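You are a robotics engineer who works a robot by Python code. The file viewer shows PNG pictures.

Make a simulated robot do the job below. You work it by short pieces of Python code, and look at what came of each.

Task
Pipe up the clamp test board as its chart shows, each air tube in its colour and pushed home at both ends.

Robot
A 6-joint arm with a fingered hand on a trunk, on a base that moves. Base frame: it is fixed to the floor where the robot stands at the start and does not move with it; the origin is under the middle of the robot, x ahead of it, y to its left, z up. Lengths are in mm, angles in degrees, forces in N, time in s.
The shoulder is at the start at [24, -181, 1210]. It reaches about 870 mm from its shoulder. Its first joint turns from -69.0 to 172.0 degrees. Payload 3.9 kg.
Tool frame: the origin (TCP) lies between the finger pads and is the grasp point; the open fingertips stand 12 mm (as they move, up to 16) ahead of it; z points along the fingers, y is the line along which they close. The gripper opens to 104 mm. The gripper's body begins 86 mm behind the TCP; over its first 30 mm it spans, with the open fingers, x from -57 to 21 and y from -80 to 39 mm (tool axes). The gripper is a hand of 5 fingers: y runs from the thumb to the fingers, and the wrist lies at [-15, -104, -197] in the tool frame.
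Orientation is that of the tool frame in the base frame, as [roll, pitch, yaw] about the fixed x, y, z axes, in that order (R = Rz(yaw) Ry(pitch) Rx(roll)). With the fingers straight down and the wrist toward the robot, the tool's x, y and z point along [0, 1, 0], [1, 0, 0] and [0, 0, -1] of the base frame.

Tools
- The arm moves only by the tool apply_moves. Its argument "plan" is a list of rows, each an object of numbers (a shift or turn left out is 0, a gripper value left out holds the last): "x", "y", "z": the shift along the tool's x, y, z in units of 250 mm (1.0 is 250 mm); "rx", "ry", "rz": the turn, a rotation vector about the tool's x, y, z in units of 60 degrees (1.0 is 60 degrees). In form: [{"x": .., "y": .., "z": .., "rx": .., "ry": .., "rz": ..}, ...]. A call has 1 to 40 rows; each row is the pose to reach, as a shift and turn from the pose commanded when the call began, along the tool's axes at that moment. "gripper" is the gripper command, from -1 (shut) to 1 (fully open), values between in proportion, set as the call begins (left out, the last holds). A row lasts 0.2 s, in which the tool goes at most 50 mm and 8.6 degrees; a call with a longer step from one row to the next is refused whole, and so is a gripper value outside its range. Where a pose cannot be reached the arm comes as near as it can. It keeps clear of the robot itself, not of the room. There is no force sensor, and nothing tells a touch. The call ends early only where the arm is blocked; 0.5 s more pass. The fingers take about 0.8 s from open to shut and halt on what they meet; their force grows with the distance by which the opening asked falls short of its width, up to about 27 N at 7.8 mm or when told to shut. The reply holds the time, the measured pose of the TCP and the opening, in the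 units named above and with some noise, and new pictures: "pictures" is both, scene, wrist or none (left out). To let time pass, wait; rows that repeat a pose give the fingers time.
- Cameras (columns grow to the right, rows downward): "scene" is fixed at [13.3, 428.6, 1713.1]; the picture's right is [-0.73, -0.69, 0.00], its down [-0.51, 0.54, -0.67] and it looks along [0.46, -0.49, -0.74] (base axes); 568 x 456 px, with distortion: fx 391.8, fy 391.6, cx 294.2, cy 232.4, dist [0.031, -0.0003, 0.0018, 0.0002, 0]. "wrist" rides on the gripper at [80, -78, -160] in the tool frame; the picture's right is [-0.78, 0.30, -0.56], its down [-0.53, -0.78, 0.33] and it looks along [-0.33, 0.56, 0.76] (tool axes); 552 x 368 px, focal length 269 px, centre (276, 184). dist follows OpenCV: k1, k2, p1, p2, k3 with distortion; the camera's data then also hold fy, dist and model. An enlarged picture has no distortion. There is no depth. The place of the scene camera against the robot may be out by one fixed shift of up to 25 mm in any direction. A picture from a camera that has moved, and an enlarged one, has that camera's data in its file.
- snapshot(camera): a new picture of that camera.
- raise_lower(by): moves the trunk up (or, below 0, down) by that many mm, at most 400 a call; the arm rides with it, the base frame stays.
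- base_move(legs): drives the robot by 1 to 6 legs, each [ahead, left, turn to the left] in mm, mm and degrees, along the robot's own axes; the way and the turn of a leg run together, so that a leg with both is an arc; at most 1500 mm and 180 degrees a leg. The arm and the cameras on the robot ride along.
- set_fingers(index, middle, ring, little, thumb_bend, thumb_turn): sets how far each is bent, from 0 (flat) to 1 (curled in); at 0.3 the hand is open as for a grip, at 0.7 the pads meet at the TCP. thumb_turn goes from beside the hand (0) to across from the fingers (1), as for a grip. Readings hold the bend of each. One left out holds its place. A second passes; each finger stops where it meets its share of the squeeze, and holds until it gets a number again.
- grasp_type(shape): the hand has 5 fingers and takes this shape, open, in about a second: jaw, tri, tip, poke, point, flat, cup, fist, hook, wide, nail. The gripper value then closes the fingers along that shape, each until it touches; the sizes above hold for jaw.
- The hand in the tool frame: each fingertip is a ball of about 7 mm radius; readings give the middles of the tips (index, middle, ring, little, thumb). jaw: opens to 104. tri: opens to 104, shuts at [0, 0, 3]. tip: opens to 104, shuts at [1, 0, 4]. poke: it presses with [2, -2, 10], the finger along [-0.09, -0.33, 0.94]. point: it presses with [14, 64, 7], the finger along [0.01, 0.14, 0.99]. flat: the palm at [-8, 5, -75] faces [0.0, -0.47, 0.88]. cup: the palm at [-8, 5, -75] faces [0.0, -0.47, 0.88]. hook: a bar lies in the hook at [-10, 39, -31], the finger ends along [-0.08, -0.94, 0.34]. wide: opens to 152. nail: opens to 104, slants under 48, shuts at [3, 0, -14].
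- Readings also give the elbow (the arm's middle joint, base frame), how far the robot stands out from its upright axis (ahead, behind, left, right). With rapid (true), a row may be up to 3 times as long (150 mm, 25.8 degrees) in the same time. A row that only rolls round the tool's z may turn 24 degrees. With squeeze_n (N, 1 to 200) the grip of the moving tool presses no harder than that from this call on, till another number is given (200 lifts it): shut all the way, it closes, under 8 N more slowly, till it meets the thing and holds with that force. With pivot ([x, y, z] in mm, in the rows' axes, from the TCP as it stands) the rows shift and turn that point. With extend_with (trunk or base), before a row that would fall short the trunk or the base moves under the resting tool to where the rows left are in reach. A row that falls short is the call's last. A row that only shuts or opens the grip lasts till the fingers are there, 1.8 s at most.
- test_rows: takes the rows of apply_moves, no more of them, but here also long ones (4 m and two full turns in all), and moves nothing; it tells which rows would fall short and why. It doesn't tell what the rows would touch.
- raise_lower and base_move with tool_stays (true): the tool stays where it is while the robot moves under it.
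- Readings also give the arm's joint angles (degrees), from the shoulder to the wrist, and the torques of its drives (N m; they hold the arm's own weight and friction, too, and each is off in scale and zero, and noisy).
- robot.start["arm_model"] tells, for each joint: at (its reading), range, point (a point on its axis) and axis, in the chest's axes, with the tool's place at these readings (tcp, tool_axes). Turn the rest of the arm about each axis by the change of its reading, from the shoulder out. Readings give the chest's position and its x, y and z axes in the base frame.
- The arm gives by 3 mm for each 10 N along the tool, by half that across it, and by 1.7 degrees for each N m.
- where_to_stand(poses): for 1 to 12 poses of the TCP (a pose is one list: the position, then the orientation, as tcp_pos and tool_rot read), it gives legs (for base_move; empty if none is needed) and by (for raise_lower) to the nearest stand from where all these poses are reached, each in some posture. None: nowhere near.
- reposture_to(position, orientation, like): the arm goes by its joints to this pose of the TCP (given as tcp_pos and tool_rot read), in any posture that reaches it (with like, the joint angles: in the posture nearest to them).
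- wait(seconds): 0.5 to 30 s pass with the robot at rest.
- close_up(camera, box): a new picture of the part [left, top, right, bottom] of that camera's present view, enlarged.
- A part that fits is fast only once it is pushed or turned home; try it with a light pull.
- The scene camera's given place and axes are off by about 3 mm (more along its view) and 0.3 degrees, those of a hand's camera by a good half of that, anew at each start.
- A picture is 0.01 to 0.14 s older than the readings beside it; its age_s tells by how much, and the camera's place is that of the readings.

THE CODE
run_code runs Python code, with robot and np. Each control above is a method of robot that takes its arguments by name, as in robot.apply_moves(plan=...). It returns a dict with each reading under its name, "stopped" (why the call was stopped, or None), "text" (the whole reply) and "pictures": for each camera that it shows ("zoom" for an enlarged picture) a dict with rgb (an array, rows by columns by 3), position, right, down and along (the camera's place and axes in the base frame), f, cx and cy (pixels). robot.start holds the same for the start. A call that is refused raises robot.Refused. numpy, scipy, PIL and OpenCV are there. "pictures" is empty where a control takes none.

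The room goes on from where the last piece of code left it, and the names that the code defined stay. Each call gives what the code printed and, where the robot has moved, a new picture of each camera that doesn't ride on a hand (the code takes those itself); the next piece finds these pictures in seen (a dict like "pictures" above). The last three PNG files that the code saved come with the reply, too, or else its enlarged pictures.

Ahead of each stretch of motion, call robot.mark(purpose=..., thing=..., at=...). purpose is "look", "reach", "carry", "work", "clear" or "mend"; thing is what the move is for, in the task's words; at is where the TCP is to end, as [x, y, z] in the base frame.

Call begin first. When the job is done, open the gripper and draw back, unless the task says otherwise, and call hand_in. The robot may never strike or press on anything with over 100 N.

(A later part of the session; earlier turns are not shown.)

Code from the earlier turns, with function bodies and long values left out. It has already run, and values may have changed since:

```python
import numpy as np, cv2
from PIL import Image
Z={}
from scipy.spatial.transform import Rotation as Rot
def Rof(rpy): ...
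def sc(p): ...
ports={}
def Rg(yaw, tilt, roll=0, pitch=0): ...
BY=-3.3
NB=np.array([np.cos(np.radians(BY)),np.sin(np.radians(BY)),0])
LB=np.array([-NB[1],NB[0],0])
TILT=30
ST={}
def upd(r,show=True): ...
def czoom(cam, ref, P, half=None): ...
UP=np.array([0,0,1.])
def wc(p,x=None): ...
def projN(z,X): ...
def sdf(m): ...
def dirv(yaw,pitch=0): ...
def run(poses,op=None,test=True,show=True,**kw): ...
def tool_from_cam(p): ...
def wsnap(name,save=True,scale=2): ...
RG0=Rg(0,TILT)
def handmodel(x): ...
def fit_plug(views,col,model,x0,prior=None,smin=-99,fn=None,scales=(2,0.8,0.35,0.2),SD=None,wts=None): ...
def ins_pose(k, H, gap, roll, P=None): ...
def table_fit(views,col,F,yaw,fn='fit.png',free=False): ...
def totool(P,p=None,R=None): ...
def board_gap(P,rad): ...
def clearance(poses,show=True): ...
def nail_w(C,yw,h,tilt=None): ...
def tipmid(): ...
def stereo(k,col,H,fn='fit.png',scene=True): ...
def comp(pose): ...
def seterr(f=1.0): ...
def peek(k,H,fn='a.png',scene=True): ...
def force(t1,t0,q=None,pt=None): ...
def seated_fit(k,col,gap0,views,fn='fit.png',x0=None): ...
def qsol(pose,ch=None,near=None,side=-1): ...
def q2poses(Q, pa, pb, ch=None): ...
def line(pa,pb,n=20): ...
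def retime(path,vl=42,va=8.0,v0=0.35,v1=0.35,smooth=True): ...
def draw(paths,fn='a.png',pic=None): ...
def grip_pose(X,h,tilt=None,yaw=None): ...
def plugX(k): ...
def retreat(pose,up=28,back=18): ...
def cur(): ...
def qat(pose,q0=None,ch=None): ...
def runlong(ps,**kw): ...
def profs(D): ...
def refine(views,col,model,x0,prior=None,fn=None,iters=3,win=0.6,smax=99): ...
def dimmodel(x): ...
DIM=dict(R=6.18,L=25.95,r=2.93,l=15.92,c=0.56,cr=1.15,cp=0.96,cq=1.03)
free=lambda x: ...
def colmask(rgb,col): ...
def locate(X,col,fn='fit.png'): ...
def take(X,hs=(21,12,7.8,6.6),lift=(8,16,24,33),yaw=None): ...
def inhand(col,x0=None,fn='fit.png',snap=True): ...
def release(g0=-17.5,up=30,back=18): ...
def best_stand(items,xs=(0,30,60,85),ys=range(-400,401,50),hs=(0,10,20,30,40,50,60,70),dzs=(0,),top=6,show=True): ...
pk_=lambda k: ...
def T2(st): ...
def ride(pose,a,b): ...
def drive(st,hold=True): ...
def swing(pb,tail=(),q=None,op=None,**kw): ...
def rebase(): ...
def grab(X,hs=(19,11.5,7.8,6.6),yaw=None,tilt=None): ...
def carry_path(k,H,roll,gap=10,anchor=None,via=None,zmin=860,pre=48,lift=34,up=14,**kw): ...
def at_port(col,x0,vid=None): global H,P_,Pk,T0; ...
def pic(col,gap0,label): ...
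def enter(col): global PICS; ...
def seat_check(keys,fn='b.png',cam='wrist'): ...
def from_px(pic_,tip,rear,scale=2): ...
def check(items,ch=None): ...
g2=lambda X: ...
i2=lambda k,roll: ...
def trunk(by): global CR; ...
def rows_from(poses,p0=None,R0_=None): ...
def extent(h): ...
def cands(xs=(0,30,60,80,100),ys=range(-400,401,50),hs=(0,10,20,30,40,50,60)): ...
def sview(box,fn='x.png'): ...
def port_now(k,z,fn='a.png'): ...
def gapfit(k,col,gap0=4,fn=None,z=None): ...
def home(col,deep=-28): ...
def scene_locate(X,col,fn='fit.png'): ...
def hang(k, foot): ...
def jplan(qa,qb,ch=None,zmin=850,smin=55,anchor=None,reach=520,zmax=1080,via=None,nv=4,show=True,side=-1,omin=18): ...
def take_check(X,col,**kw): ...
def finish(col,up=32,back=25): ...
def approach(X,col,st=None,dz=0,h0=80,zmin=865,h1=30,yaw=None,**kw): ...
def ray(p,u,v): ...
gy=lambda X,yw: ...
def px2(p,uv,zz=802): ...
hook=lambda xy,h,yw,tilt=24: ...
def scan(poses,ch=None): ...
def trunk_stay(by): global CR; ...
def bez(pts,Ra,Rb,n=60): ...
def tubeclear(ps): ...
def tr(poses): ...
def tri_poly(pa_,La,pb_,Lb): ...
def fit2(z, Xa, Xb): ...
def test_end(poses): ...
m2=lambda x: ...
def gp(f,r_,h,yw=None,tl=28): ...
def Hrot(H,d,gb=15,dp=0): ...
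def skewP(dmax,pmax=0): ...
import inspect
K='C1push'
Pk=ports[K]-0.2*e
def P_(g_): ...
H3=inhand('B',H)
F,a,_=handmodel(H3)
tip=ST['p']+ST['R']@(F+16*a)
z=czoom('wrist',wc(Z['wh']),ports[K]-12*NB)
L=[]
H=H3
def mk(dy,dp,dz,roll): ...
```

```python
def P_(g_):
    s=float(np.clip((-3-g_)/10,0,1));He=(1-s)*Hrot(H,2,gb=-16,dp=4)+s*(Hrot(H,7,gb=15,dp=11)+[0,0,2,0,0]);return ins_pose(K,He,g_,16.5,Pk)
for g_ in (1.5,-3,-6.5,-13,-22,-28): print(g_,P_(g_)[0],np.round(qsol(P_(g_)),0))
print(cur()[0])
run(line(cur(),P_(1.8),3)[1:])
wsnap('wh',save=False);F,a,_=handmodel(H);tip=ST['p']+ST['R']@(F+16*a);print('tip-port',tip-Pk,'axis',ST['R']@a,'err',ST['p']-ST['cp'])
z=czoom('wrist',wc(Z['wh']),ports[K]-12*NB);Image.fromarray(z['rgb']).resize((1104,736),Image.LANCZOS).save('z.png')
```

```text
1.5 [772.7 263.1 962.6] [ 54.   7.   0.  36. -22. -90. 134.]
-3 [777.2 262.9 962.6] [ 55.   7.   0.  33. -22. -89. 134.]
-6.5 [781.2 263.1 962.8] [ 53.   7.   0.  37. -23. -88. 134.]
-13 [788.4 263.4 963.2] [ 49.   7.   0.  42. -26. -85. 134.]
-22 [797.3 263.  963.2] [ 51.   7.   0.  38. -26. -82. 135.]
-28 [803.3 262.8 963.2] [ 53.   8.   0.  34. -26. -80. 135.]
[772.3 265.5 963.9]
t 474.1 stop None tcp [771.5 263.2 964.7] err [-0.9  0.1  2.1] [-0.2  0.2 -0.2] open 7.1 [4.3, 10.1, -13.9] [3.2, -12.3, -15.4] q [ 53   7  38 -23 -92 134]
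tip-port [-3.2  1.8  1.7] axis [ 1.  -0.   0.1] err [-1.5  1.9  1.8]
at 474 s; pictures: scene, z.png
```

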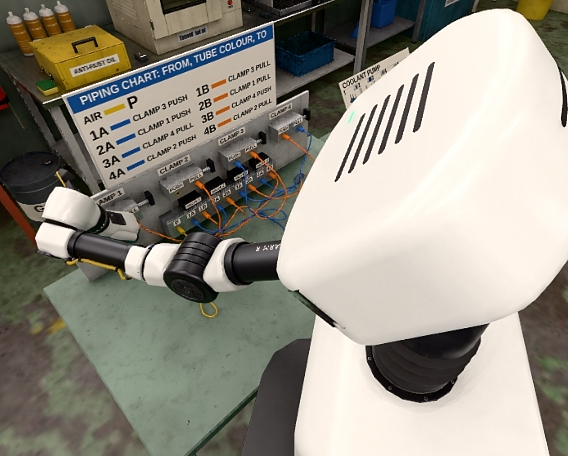

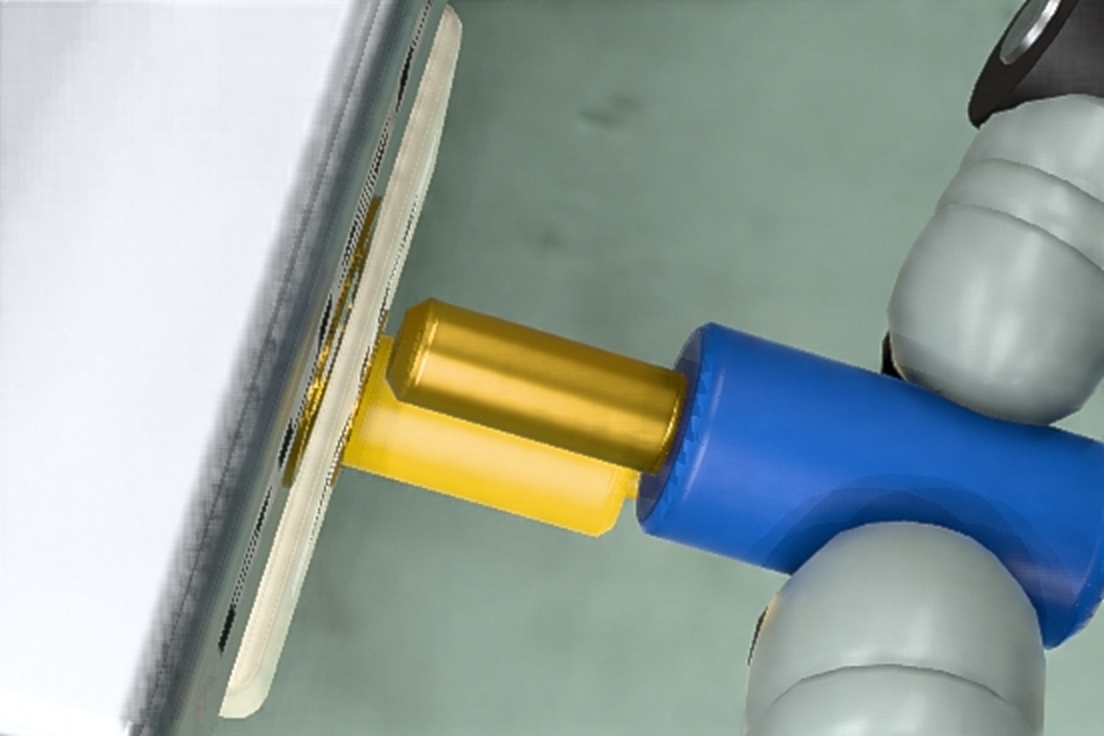

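```python
w=wsnap('wh',save=False);print(w.get('age_s'),ST['p'],ST['r']['tcp_pos'])
z=czoom('wrist',wc(Z['wh']),ports[K]-12*NB);Image.fromarray(z['rgb']).resize((1104,736),Image.LANCZOS).save('z.png')
zc=wc(z);print(projN(zc,np.array([ports[K],ports[K]+8*LB,ports[K]-8*LB,ST['p']+ST['R']@(F+16*a)]))*1104/z['rgb'].shape[1])
zs=czoom('scene',sc(Z['s0']),ports[K]-15*NB);Image.fromarray(zs['rgb']).resize((1136,906),Image.LANCZOS).save('x.png')
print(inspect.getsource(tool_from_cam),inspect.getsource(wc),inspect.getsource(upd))
```

```text
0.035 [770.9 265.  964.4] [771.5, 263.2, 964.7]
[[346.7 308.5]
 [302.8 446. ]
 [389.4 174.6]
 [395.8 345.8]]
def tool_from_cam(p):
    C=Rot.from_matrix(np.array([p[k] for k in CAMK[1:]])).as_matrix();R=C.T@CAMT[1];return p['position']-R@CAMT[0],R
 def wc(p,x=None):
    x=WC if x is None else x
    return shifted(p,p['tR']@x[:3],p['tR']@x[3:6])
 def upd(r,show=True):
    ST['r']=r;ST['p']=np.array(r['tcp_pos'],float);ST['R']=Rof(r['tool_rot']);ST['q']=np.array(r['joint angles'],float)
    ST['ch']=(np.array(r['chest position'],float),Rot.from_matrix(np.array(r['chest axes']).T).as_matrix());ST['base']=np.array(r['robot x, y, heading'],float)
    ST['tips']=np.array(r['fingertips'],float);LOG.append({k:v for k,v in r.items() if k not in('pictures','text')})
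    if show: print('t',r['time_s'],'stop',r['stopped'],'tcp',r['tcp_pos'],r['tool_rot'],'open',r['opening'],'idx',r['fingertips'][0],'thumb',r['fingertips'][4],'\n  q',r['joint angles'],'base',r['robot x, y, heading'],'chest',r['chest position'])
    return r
at 474 s; pictures: z.png, x.png
```

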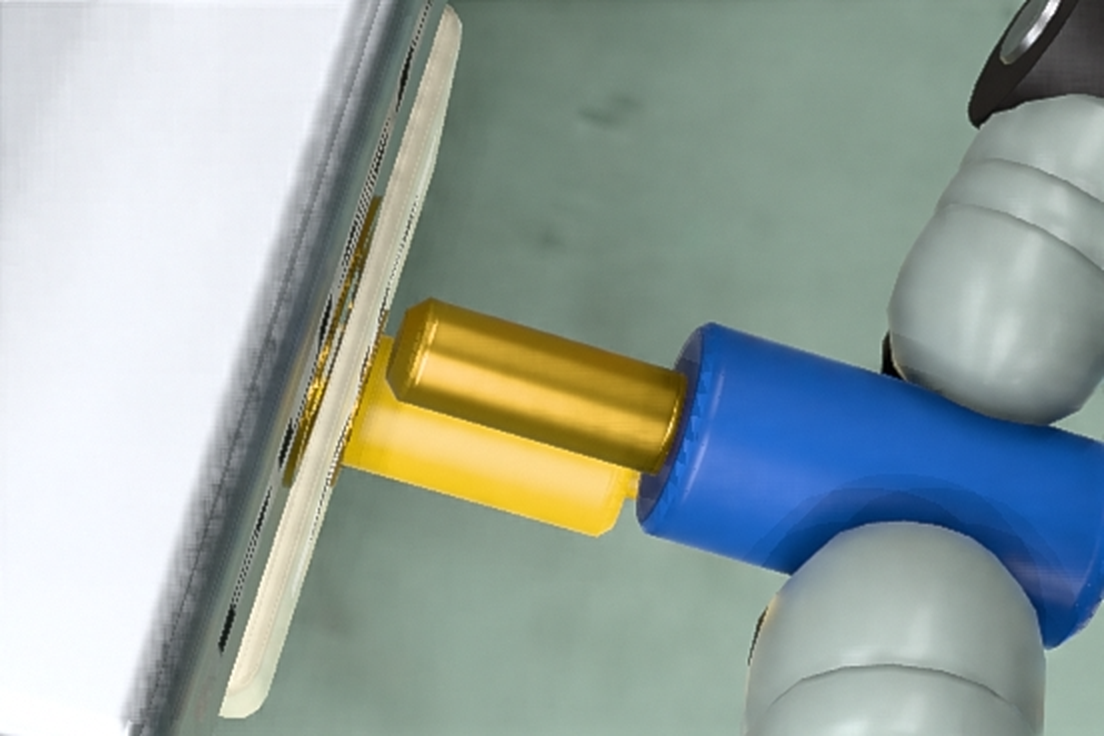

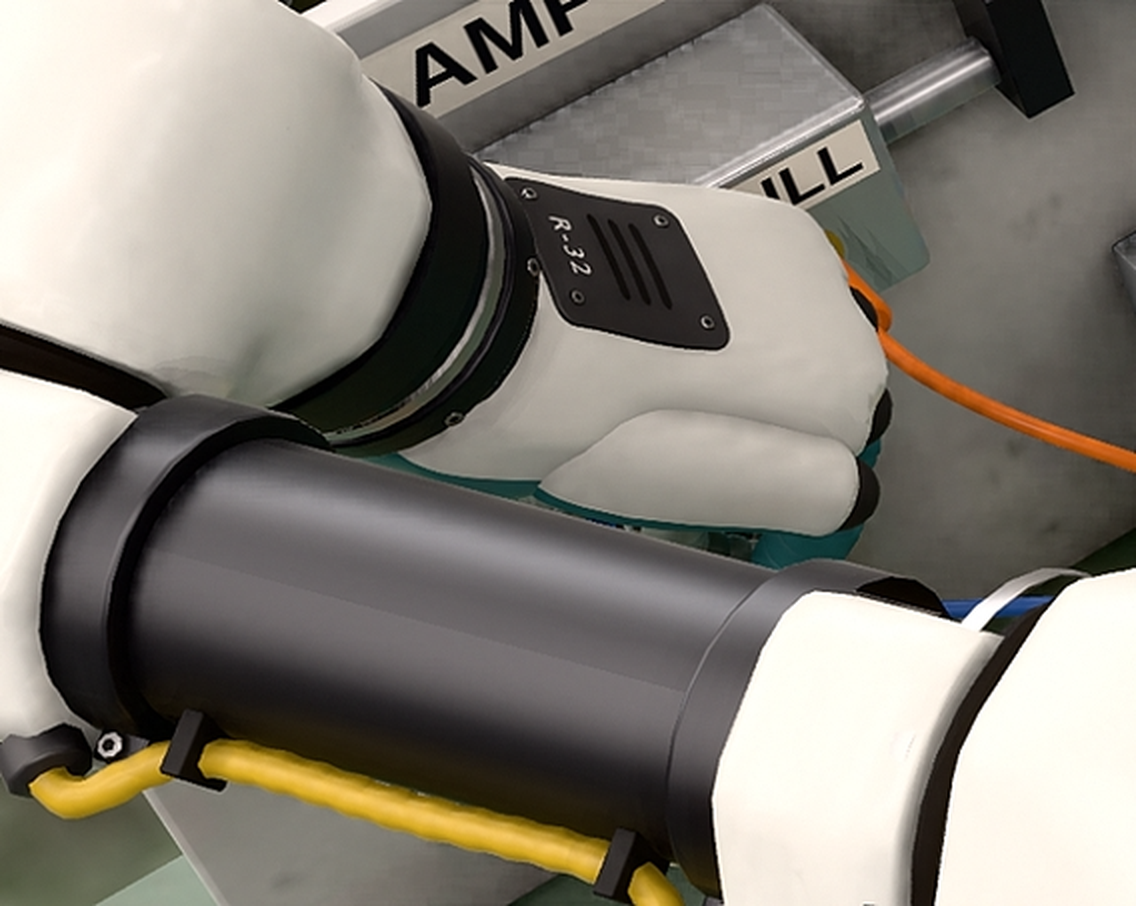

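```python
r=upd(robot.wait(seconds=0.5),False);print(r['tcp_pos'])
w=wsnap('wh',save=False);print(w.get('age_s'),ST['p'],ST['cp'])
z=czoom('wrist',wc(Z['wh']),ports[K]-12*NB);Image.fromarray(z['rgb']).resize((1104,736),Image.LANCZOS).save('z.png')
zc=wc(z);print(projN(zc,np.array([ports[K],ports[K]+8*LB,ports[K]-8*LB,ST['p']+ST['R']@(F+16*a)]))*1104/z['rgb'].shape[1]);print('tip-port',ST['p']+ST['R']@(F+16*a)-Pk)
```

```text
[771.6, 263.3, 964.7]
0.044 [770.9 265.  964.5] [772.4 263.1 962.6]
[[346.7 308.8]
 [302.8 446.2]
 [389.4 174.9]
 [395.9 345.8]]
tip-port [-3.2  1.8  1.8]
at 475 s; pictures: scene, z.png
```

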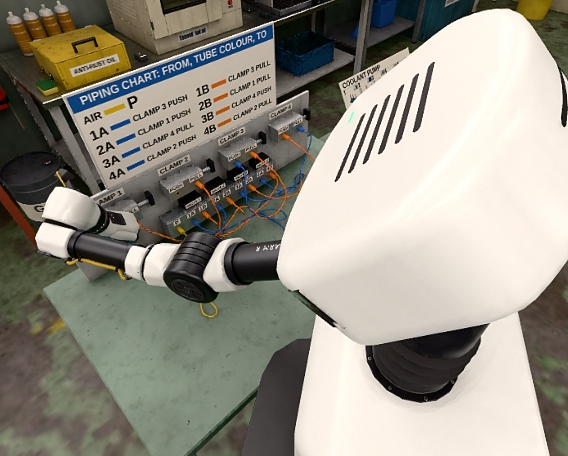

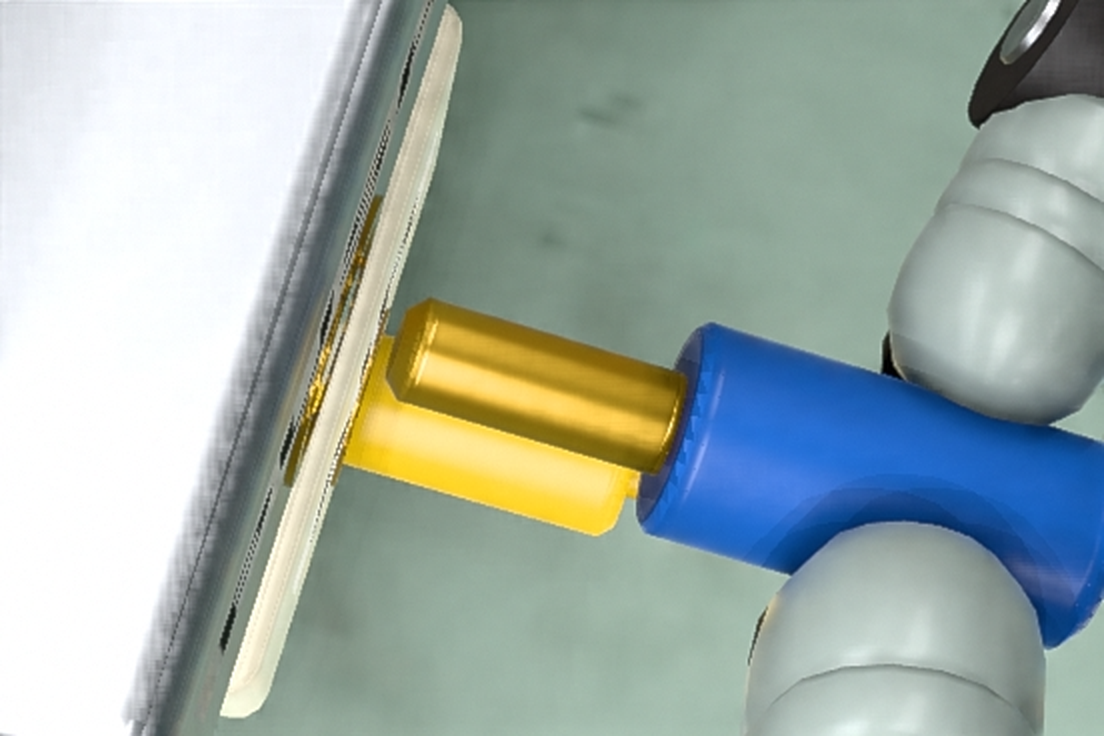

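```python
rebase();Pk=Pk+[0,2.2,0];T0=ST['r']['joint torques']
run([P_(g_) for g_ in (1.5,0,-2,-4.5,-6.5)])
g,hg=pic('B',10,'in')
```

```text
t 476.0 stop None tcp [778.9 263.6 962.7] err [-2.3 -1.7 -0.1] [-0.2  0.2  0.1] open 7.1 [3.7, 9.9, -12.7] [3.2, -12.3, -15.4] q [ 53   7  38 -24 -89 134]
C1push gap 13.4 yaw -0.1 off 3.0 0.51
    in gap 13.4 hand 9.5 force [ 2.  -0.1 -0.6]
at 477 s; pictures: scene, ins.png
```

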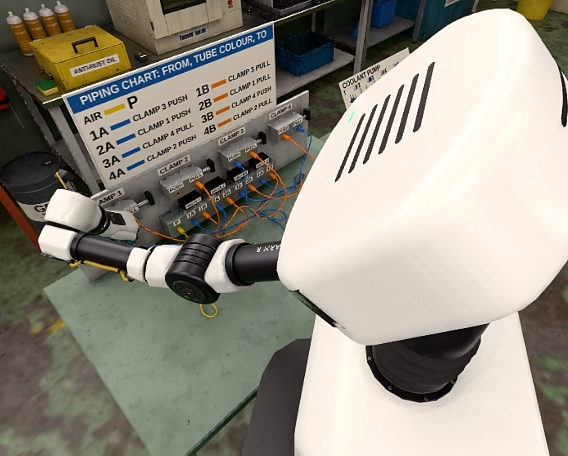

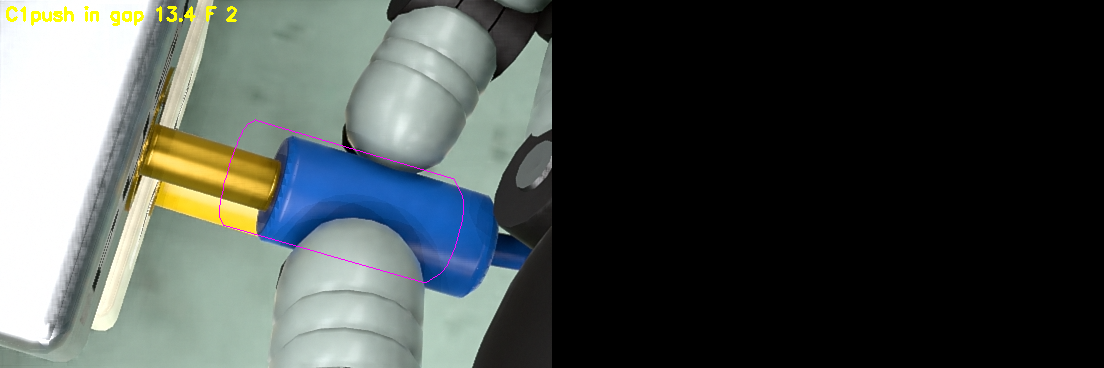

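```python
z=czoom('wrist',wc(Z['wh']),ports[K]-20*NB);Image.fromarray(z['rgb']).resize((1104,736),Image.LANCZOS).save('z.png')
print(DIM)
zc=wc(z)
def mdl(x): return x[:3],dirv(x[3],x[4]),dict(DIM,l=11)
SD=[sdf(colmask(zc['rgb'],'B'))]
for z0,p0 in ((0,0),(2,8),(-2,8),(0,-8)):
    x0=np.r_[ports[K]-13.4*NB+[0,3,z0],BY,p0]
    x,g=fit_plug([zc],'B',mdl,x0,SD=SD,scales=(1.2,.5,.25))
    x,rms=refine([zc],'B',mdl,x,prior=lambda x:np.array([(x[2]-975)/10,x[4]/40]),fn='fit.png',iters=5)
    print(x[:3]-ports[K],x[3]-BY,x[4],g,rms,refine.n)
print('tips',[ST['p']+ST['R']@t-ports[K] for t in ST['tips'][[0,4]]])
```

```text
{'R': 6.18, 'L': 25.95, 'r': 2.93, 'l': 15.92, 'c': 0.56, 'cr': 1.15, 'cp': 0.96, 'cq': 1.03}
[-14.    3.3  -2.2] 0.9330266810380807 5.6372944199989785 0.5838150289017341 0.053589009558054825 [103]
[-14.    3.3  -2.1] 0.9478195788347552 5.74130085939351 0.5804597701149425 0.05352973223731036 [103]
[-14.    3.3  -2.1] 0.9773563981732929 5.934829228557611 0.5930232558139535 0.05439719071456639 [103]
[-14.    3.3  -2.1] 0.9410659420206975 5.693145697535288 0.5862068965517241 0.05254873922094192 [102]
tips [array([-26.9,  -8.3,  -1.4]), array([-25.6,  12.4,   7. ])]
at 477 s; pictures: z.png, fit.png
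```

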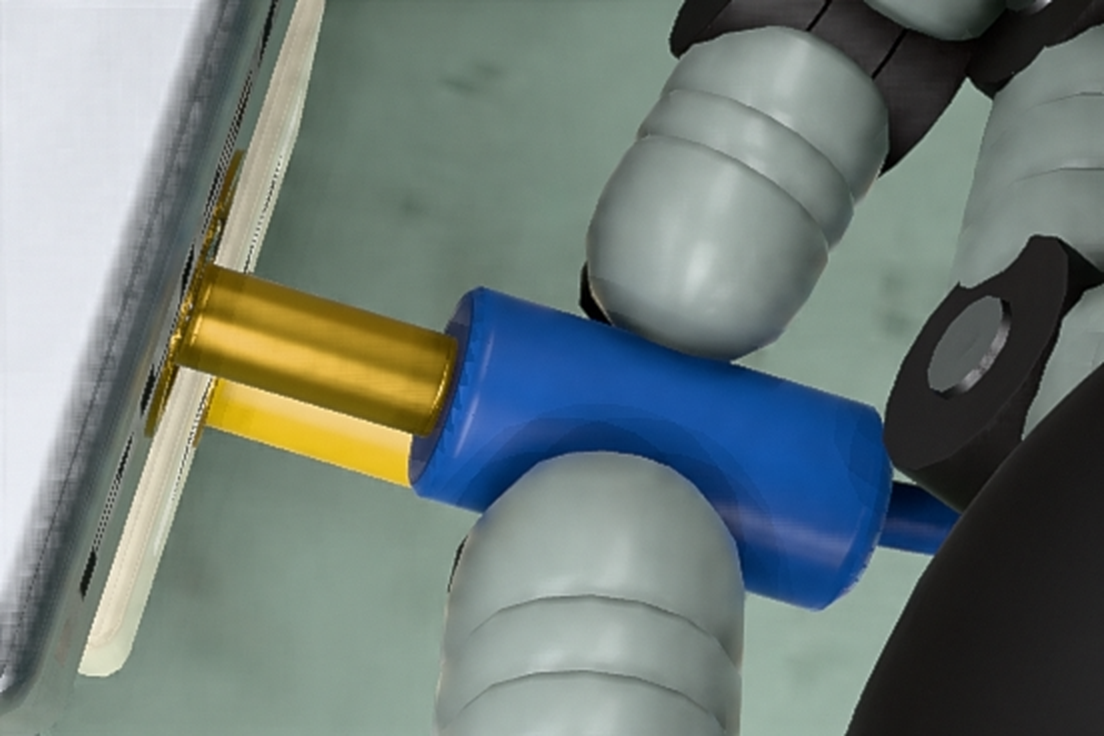

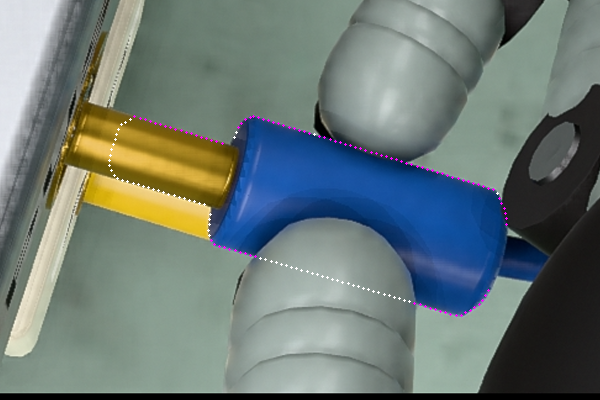

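```python
rebase();p0,R0=cur()
robot.mark(purpose='mend',thing='re-aim blue plug at clamp 1 PUSH',at=(p0+[-2.5,-1.2,0]).tolist())
run([(p0+[-2,-0.4,0],R0),(p0+[-3,-1.2,0.2],R0)])
H4=inhand('B',H+[-4,0,-1,0,0]);print('err',ST['p']-ST['cp'])
F,a,_=handmodel(H4);print('tip-port',ST['p']+ST['R']@(F+16*a)-ports[K],ST['R']@a)
z=czoom('wrist',wc(Z['wh']),ports[K]-12*NB);Image.fromarray(z['rgb']).resize((1104,736),Image.LANCZOS).save('z.png')
zc=wc(z);print(projN(zc,np.array([ports[K],ports[K]+8*LB,ports[K]-8*LB,ST['p']+ST['R']@(F+16*a)]))*1104/z['rgb'].shape[1])
```

```text
t 477.5 stop None tcp [776.8 262.2 962.6] err [-1.4 -2.1 -1.1] [-0.2  0.1  0.1] open 7.1 [3.3, 10.5, -12.8] [3.2, -12.3, -15.4] q [ 52   7  40 -24 -90 134]
in hand [8.6, 2.8, 11.0, 7.8, 11.8] g 0.62 rms 0.058 [126] tip [24.1  5.  14.2] off tips [-4.1 -0.4 -6.5]
err [ 0.1  0.2 -0.7]
tip-port [-0.9  2.1 -0.5] [ 1.  -0.   0.1]
[[349.4 306.2]
 [304.4 442.4]
 [393.3 173.6]
 [355.2 346.8]]
at 478 s; pictures: scene, fit.png, z.png
```

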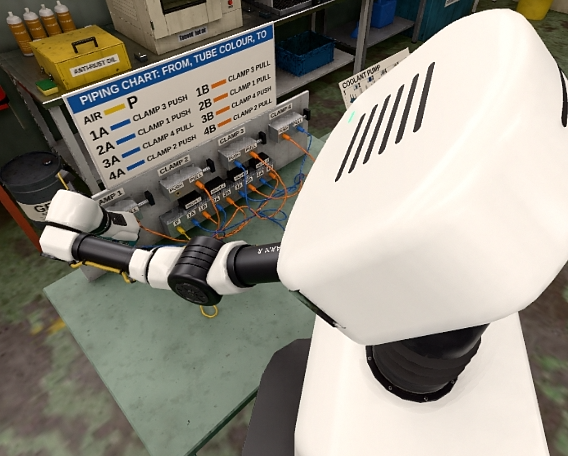

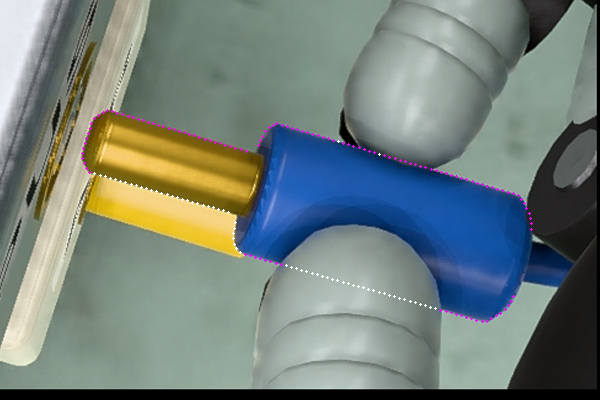

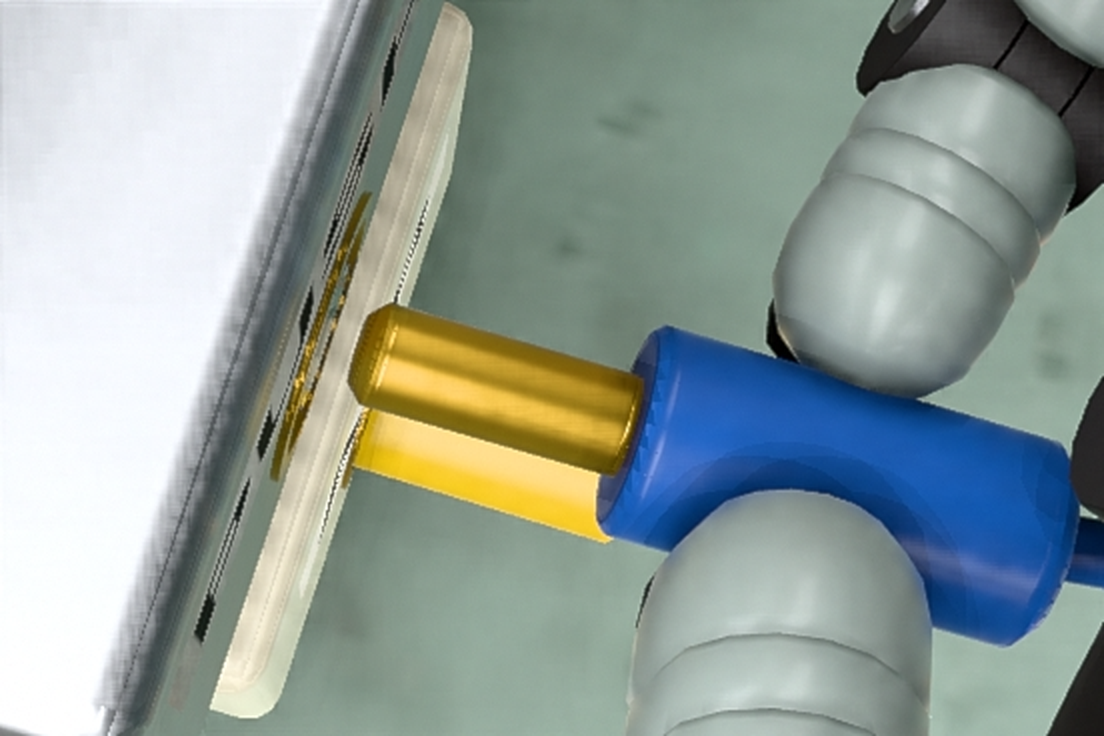

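```python
H=H4;rebase();p0,R0=cur()
robot.mark(purpose='work',thing='push blue air tube plug into clamp 1 PUSH',at=(p0+18*NB).tolist())
run([(p0+d*NB+[0,0,0.5],R0) for d in (1.2,2.5,3.6,4.6)])
g,hg=pic('B',12,'in')
z=czoom('wrist',wc(Z['wh']),ports[K]-12*NB);Image.fromarray(z['rgb']).resize((1104,736),Image.LANCZOS).save('z.png');print(ST['p'])
```

```text
t 478.7 stop None tcp [782.6 261.9 965. ] err [-0.3 -2.4  1.5] [-0.2  0.1  0.1] open 7.1 [3.3, 10.5, -12.8] [3.2, -12.3, -15.4] q [ 53   7  37 -24 -89 134]
C1push gap 12.0 yaw 2.6 off 0.5 0.51
    in gap 12.0 hand 12.2 force [ 1.1 -0.2 -0. ]
[782.9 262.2 964.6]
at 479 s; pictures: scene, ins.png, z.png
```

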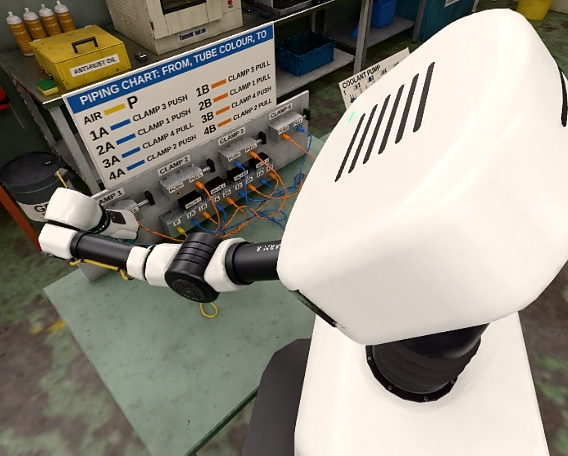

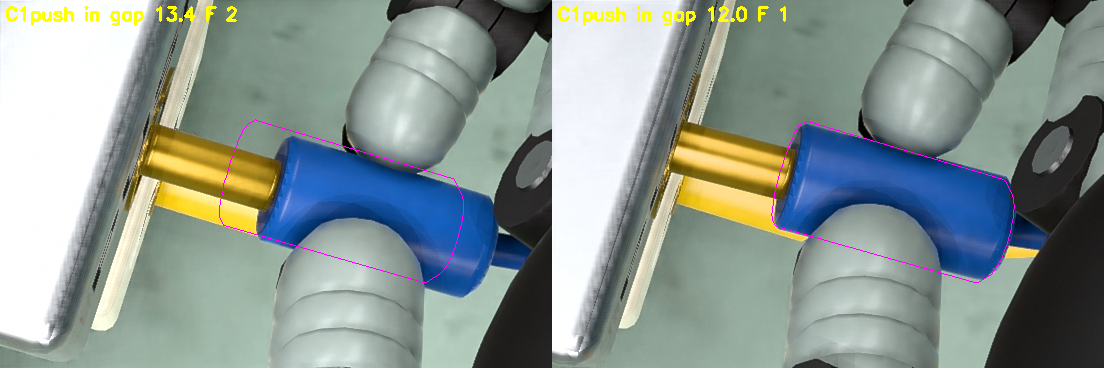

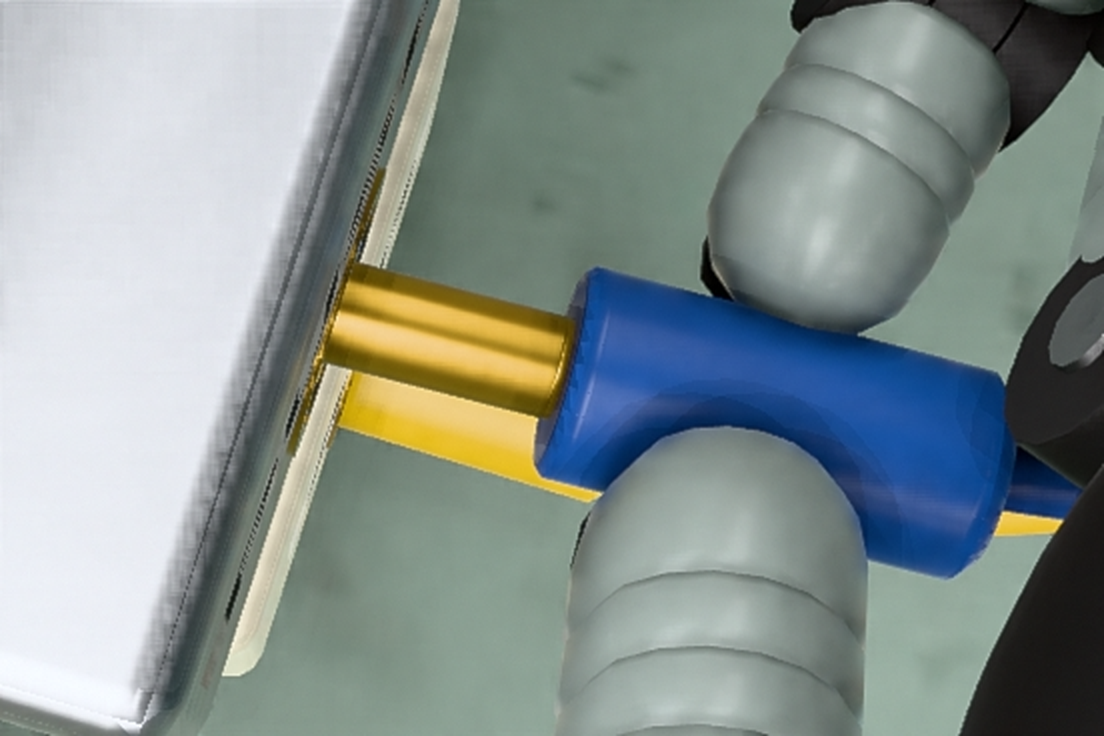

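```python
p0,R0=cur()
run([(p0+d*NB+[0,0.05*d,-0.08*d],R0) for d in (2,4,6,8)])
g,hg=pic('B',4,'in more')
z=czoom('wrist',wc(Z['wh']),ports[K]-12*NB);Image.fromarray(z['rgb']).resize((1104,736),Image.LANCZOS).save('z.png');print(ST['p'])
```

```text
t 480.4 stop None tcp [791.  262.1 964.7] err [ 0.1 -2.3  1.8] [-0.2  0.1  0.1] open 7.5 [3.3, 10.5, -12.8] [3.2, -12.3, -15.4] q [ 56   7  32 -24 -86 134]
C1push gap 7.4 yaw 5.0 off 0.5 0.38
    in more gap 7.4 hand 4.1 force [ 1.7 -0.3 -0.2]
[791.  261.6 963.7]
at 480 s; pictures: scene, ins.png, z.png
```

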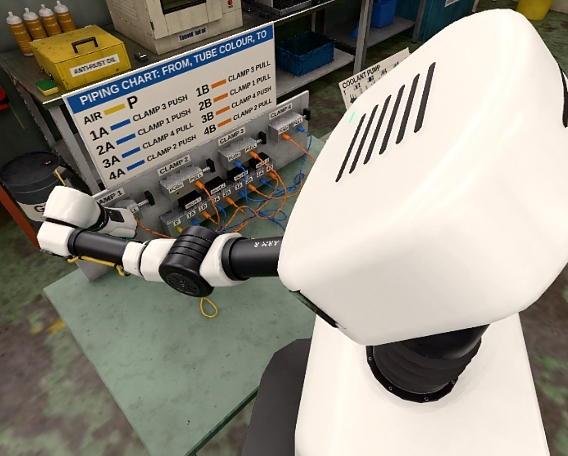

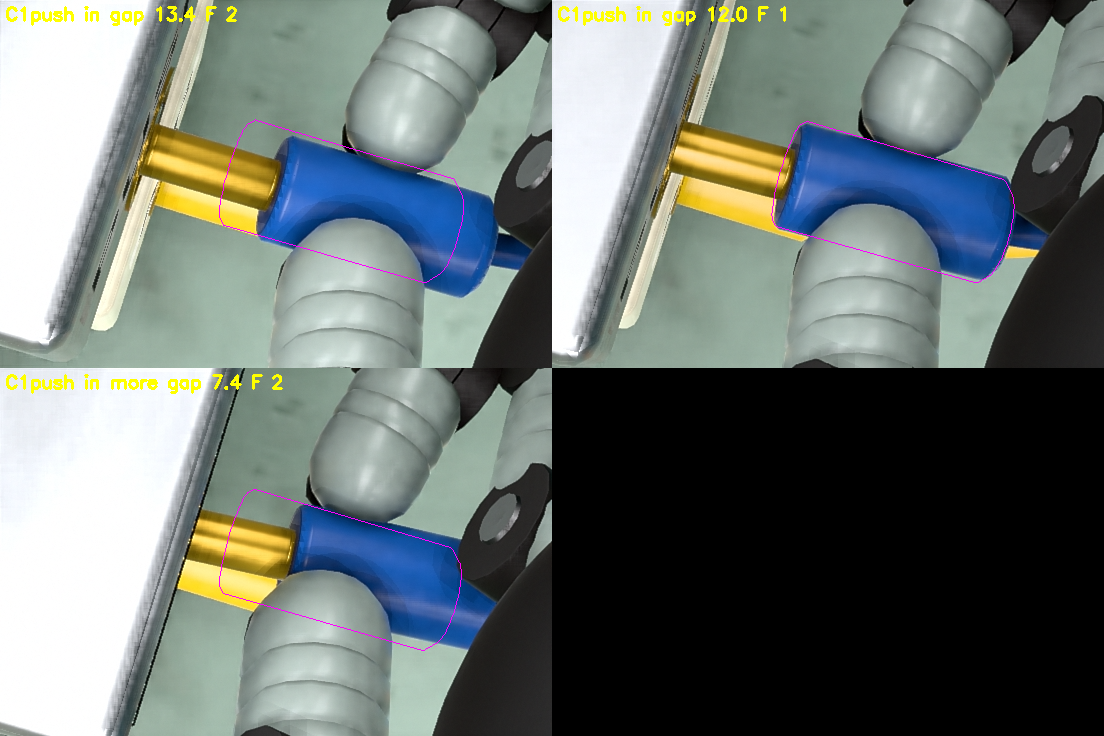

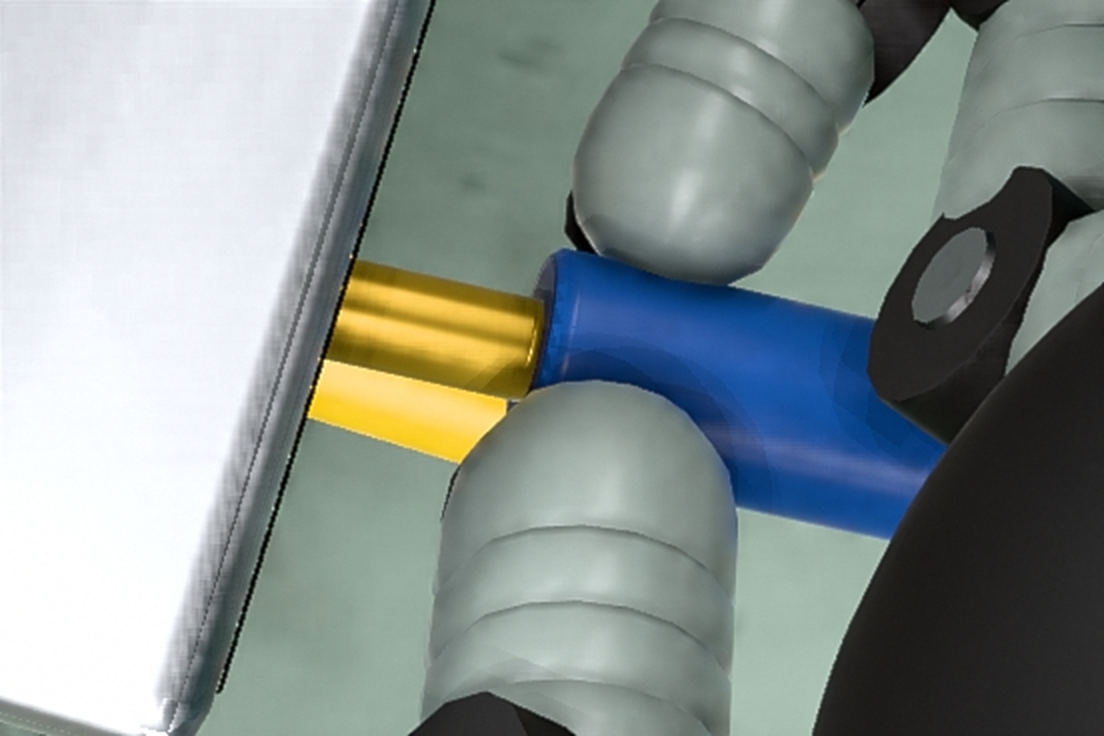

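```python
zc=wc(z);S=1104/z['rgb'].shape[1]
def mdl(x): return x[:3],dirv(x[3],x[4]),dict(DIM,l=8)
SD=[sdf(colmask(zc['rgb'],'B'))]
for z0,p0_ in ((0,0),(-2,8),(2,-5),(-3,12)):
    x0=np.r_[ports[K]-11.5*NB+[0,-0.5,z0],BY+5,p0_]
    x,g=fit_plug([zc],'B',mdl,x0,SD=SD,scales=(.5,.25))
    x,rms=refine([zc],'B',mdl,x,prior=lambda x:np.array([(x[2]-975+11*np.sin(np.radians(x[4])))/1.5,x[4]/40]),fn='fit.png',iters=5)
    print(x[:3]-ports[K],x[3]-BY,x[4],g,rms,refine.n)
print('tips',[ST['p']+ST['R']@t-ports[K] for t in ST['tips'][[0,4]]],zc['position']-ports[K])
Image.fromarray(np.array(Image.open('z.png'))[200:470,420:780]).resize((1080,810),Image.BICUBIC).save('a.png')
```

```text
[-11.9  -0.5  -2.1] 5.325947409726314 8.092227551192062 0.41911764705882354 0.058477532502398615 [68]
[-8.7 -0.3 -1.6] 5.4174993019232485 8.49854792850105 0.4552238805970149 0.06051300481324671 [71]
[-8.6 -0.3 -1.9] 5.265965735692024 7.407775808690012 0.45652173913043476 0.05489019256622257 [68]
[-10.8  -0.4  -1.7] 5.514011539521901 9.349247755588339 0.44696969696969696 0.05469465455836501 [69]
tips [array([-17.6, -12.7,  -1.5]), array([-15.8,   8.5,   7.1])] [  5.3  24.5 184.6]
at 480 s; pictures: fit.png, a.png
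```

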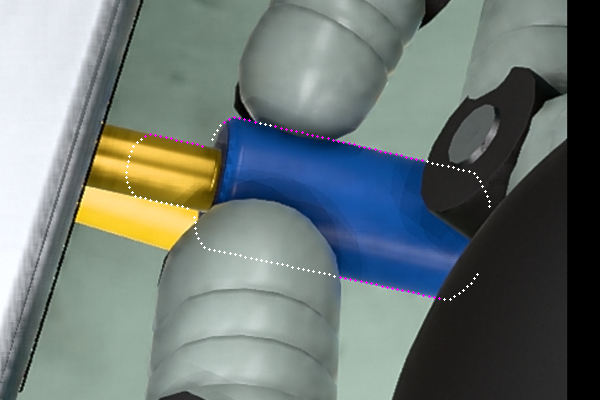

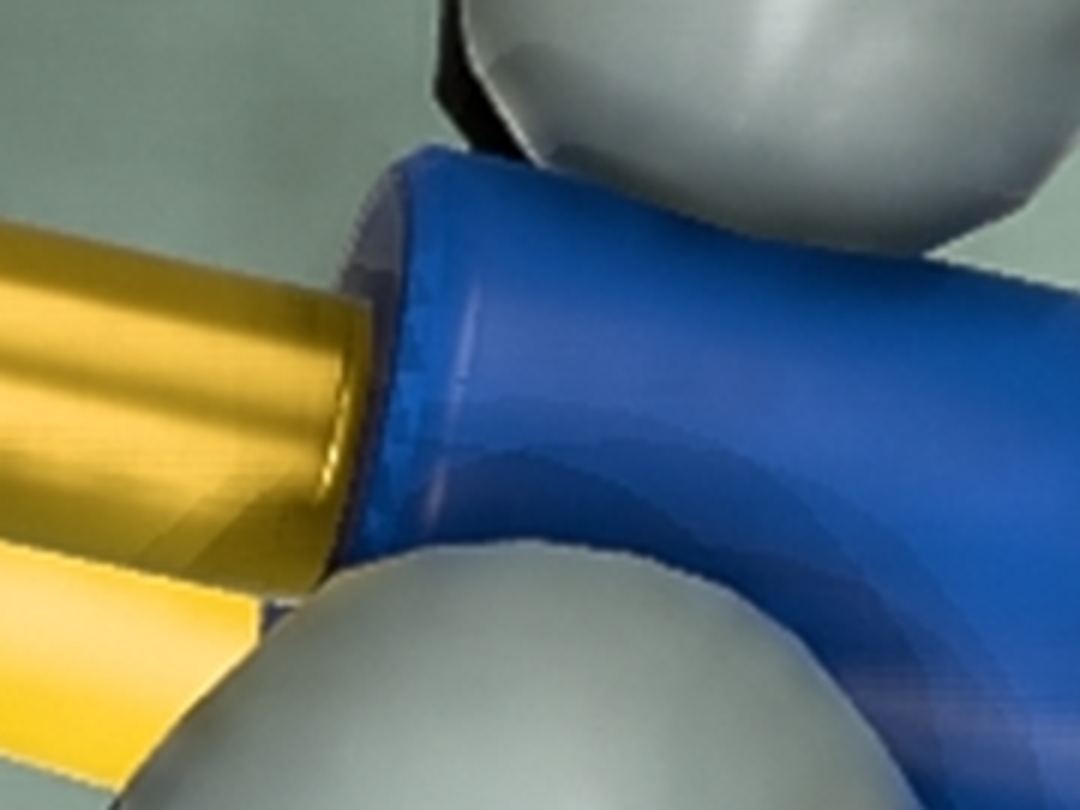

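```python
p0,R0=cur()
d0=np.array([0,1.8,2.0])
pp=[(p0+d0*0.6,R0),(p0+d0,R0)]+[(p0+d0+d*NB,R0) for d in (1.5,3.2,5,6.5)]
c=clearance(pp);print(np.round(qsol(pp[-1])))
assert c['cam'][0]>=4
run(pp,op=0,squeeze_n=12)
z=czoom('wrist',wc(wsnap('wh',save=False)),ports[K]-12*NB);Image.fromarray(z['rgb']).resize((1104,736),Image.LANCZOS).save('z.png');print(ST['p'],force(ST['r']['joint torques'],T0))
print('tips',[ST['p']+ST['R']@t-ports[K] for t in ST['tips'][[0,4]]])
```

```text
clear board/table {'cam': (14, 347), 'stalk': (57, 343), 'body': (34, 208), 'thumbbase': (25, 217), 'knuck': (20, 181), 'wrist': (77, 306), 'little': (55, 174), 'ring': (38, 168), 'mid': (23, 168)}
[ 60.   8.   0.  23. -24. -82. 136.]
t 482.2 stop None tcp [795.  263.5 965.5] err [-2.3 -2.4  0.6] [-0.2  0.1  0.1] open 5.7 [3.1, 8.5, -12.1] [1.7, -12.1, -16.2] q [ 58   7  27 -24 -84 135]
[795.8 265.3 964.9] [ 4.   0.  -0.7]
tips [array([-12.4,  -7. ,  -0.4]), array([-12.7,  12.1,   8.5])]
at 482 s; pictures: scene, z.png
```

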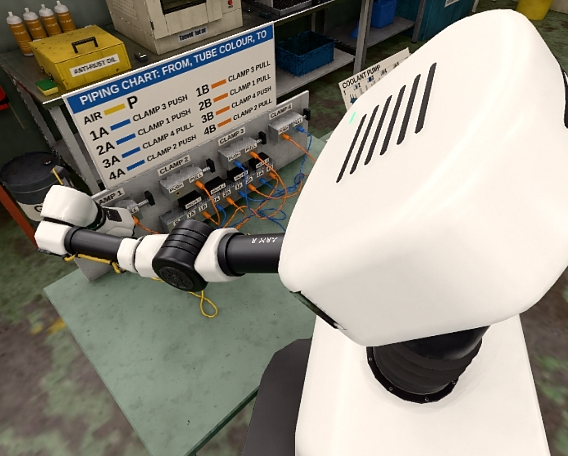

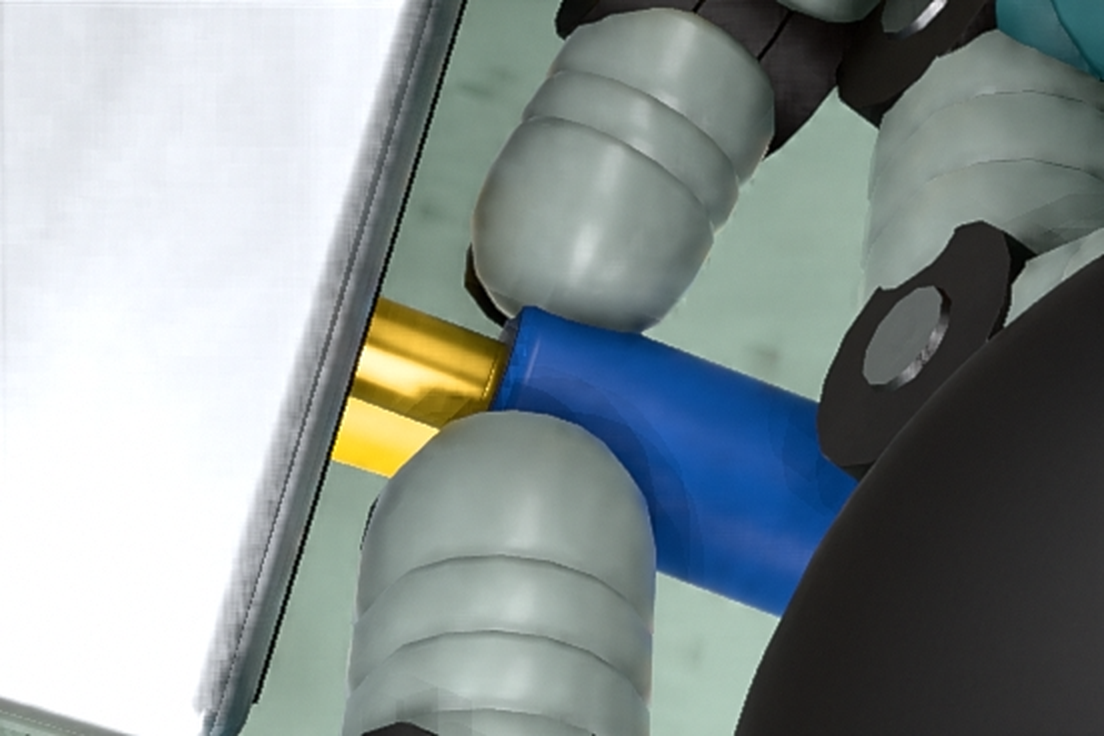

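```python
ST['p']=np.array(ST['r']['tcp_pos'],float);ST['R']=Rof(ST['r']['tool_rot']);rebase();p0,R0=cur()
TM=np.array([2.8,-1.4,-14.8]);Rn=Rg(BY,TILT,15)
def tippose(dx,dy=0,dz=0,R=Rn): return (ports[K]+dx*NB+dy*LB+dz*UP-R@TM,R)
tg=tippose(-26.5,-0.3,-0.3)
print(p0,tg[0],np.degrees(Rot.from_matrix(Rn@R0.T).as_rotvec()),np.round(qsol(tg)),LB)
pp=[(p0,R0)]+line((p0,R0),tg,4)[1:]
clearance(pp+[tippose(-6)]);tubeclear(pp)
robot.mark(purpose='mend',thing='grip the blue plug anew in clamp 1 PUSH',at=tg[0].tolist())
run(pp,op=22)
z=czoom('wrist',wc(wsnap('wh',save=False)),ports[K]-18*NB);Image.fromarray(z['rgb']).resize((1104,736),Image.LANCZOS).save('z.png');print(ST['p'])
```

```text
[795.  263.5 965.5] [783.8 263.8 960.5] [-1.6 -8.4  2.7] [ 46.   6.   0.  46. -29. -83. 135.] [0. 1. 0.]
clear board/table {'cam': (16, 343), 'stalk': (59, 334), 'body': (31, 196), 'thumbbase': (22, 208), 'knuck': (17, 172), 'wrist': (80, 287), 'little': (49, 162), 'ring': (31, 159), 'mid': (16, 162)}
tubes {'cam': 193, 'stalk': 195, 'body': 63, 'thumbbase': 92, 'knuck': 18, 'wrist': 176, 'little': 50, 'ring': 31, 'mid': 17, 'tips': 41, 'pin': 59}
t 484.6 stop None tcp [785.9 262.7 959.8] err [ 2.1 -1.1 -0.7] [ 0.3 -0.3  0.2] open 22.2 [2.7, 18.9, -13.8] [3.1, -18.6, -14.3] q [ 45   6  48 -29 -84 135]
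[785.4 266.  960.3]
at 485 s; pictures: scene, z.png
```

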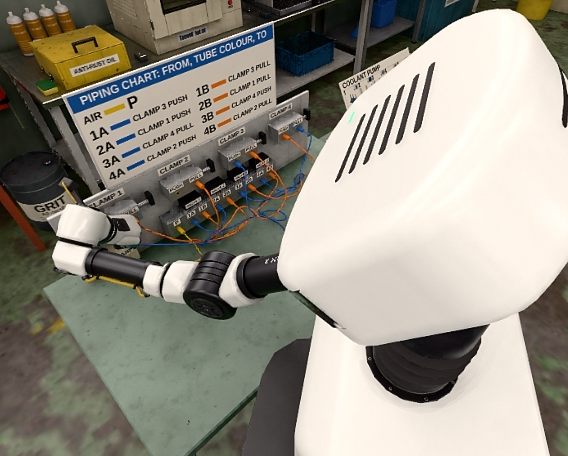

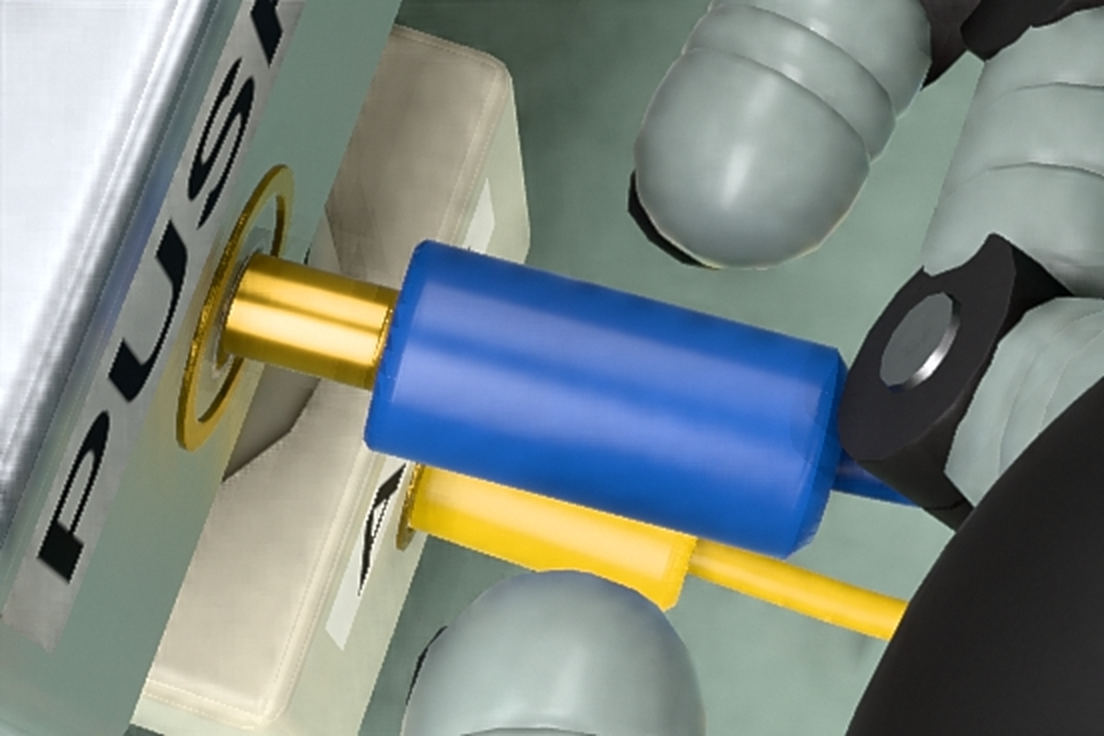

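```python
H=np.r_[RG0@TM+[17.5,0,-0.5],0,0];print(H)
P_=lambda g_:tippose(-(g_+15.92)-17.5,0.3,0.3)
print([np.round(qsol(P_(g_)))[[0,1,3]] for g_ in (-6.5,-18,-28,-32)])
T0=ST['r']['joint torques'];PICS=[]
robot.mark(purpose='work',thing='push blue air tube plug home in clamp 1 PUSH',at=P_(-16)[0].tolist())
run([tippose(-27.5,0,-0.3)]+[P_(-6.2)]*3+[P_(g_) for g_ in (-10,-14,-18,-22,-25.5,-28)],op=0,squeeze_n=200)
g,hg=pic('B',0,'push')
Image.fromarray(ST['zw']['rgb']).resize((1104,736),Image.LANCZOS).save('z.png')
```

```text
[12.5  1.4 13.7  0.   0. ]
[array([45.,  6., 47.]), array([48.,  7., 41.]), array([51.,  7., 35.]), array([53.,  7., 33.])]
t 486.9 stop None tcp [795.9 264.3 959.9] err [-9.   0.8 -1.2] [ 0.2 -0.2 -0.1] open 7.3 [4.3, 9.8, -14.8] [-2.4, -10.4, -18.1] q [ 50   6  39 -29 -80 136]
C1push gap 5.1 yaw 3.7 off -0.2 0.51
    push gap 5.1 hand -3.9 force [23.5 -0.4  1.8]
at 488 s; pictures: scene, ins.png, z.png
```

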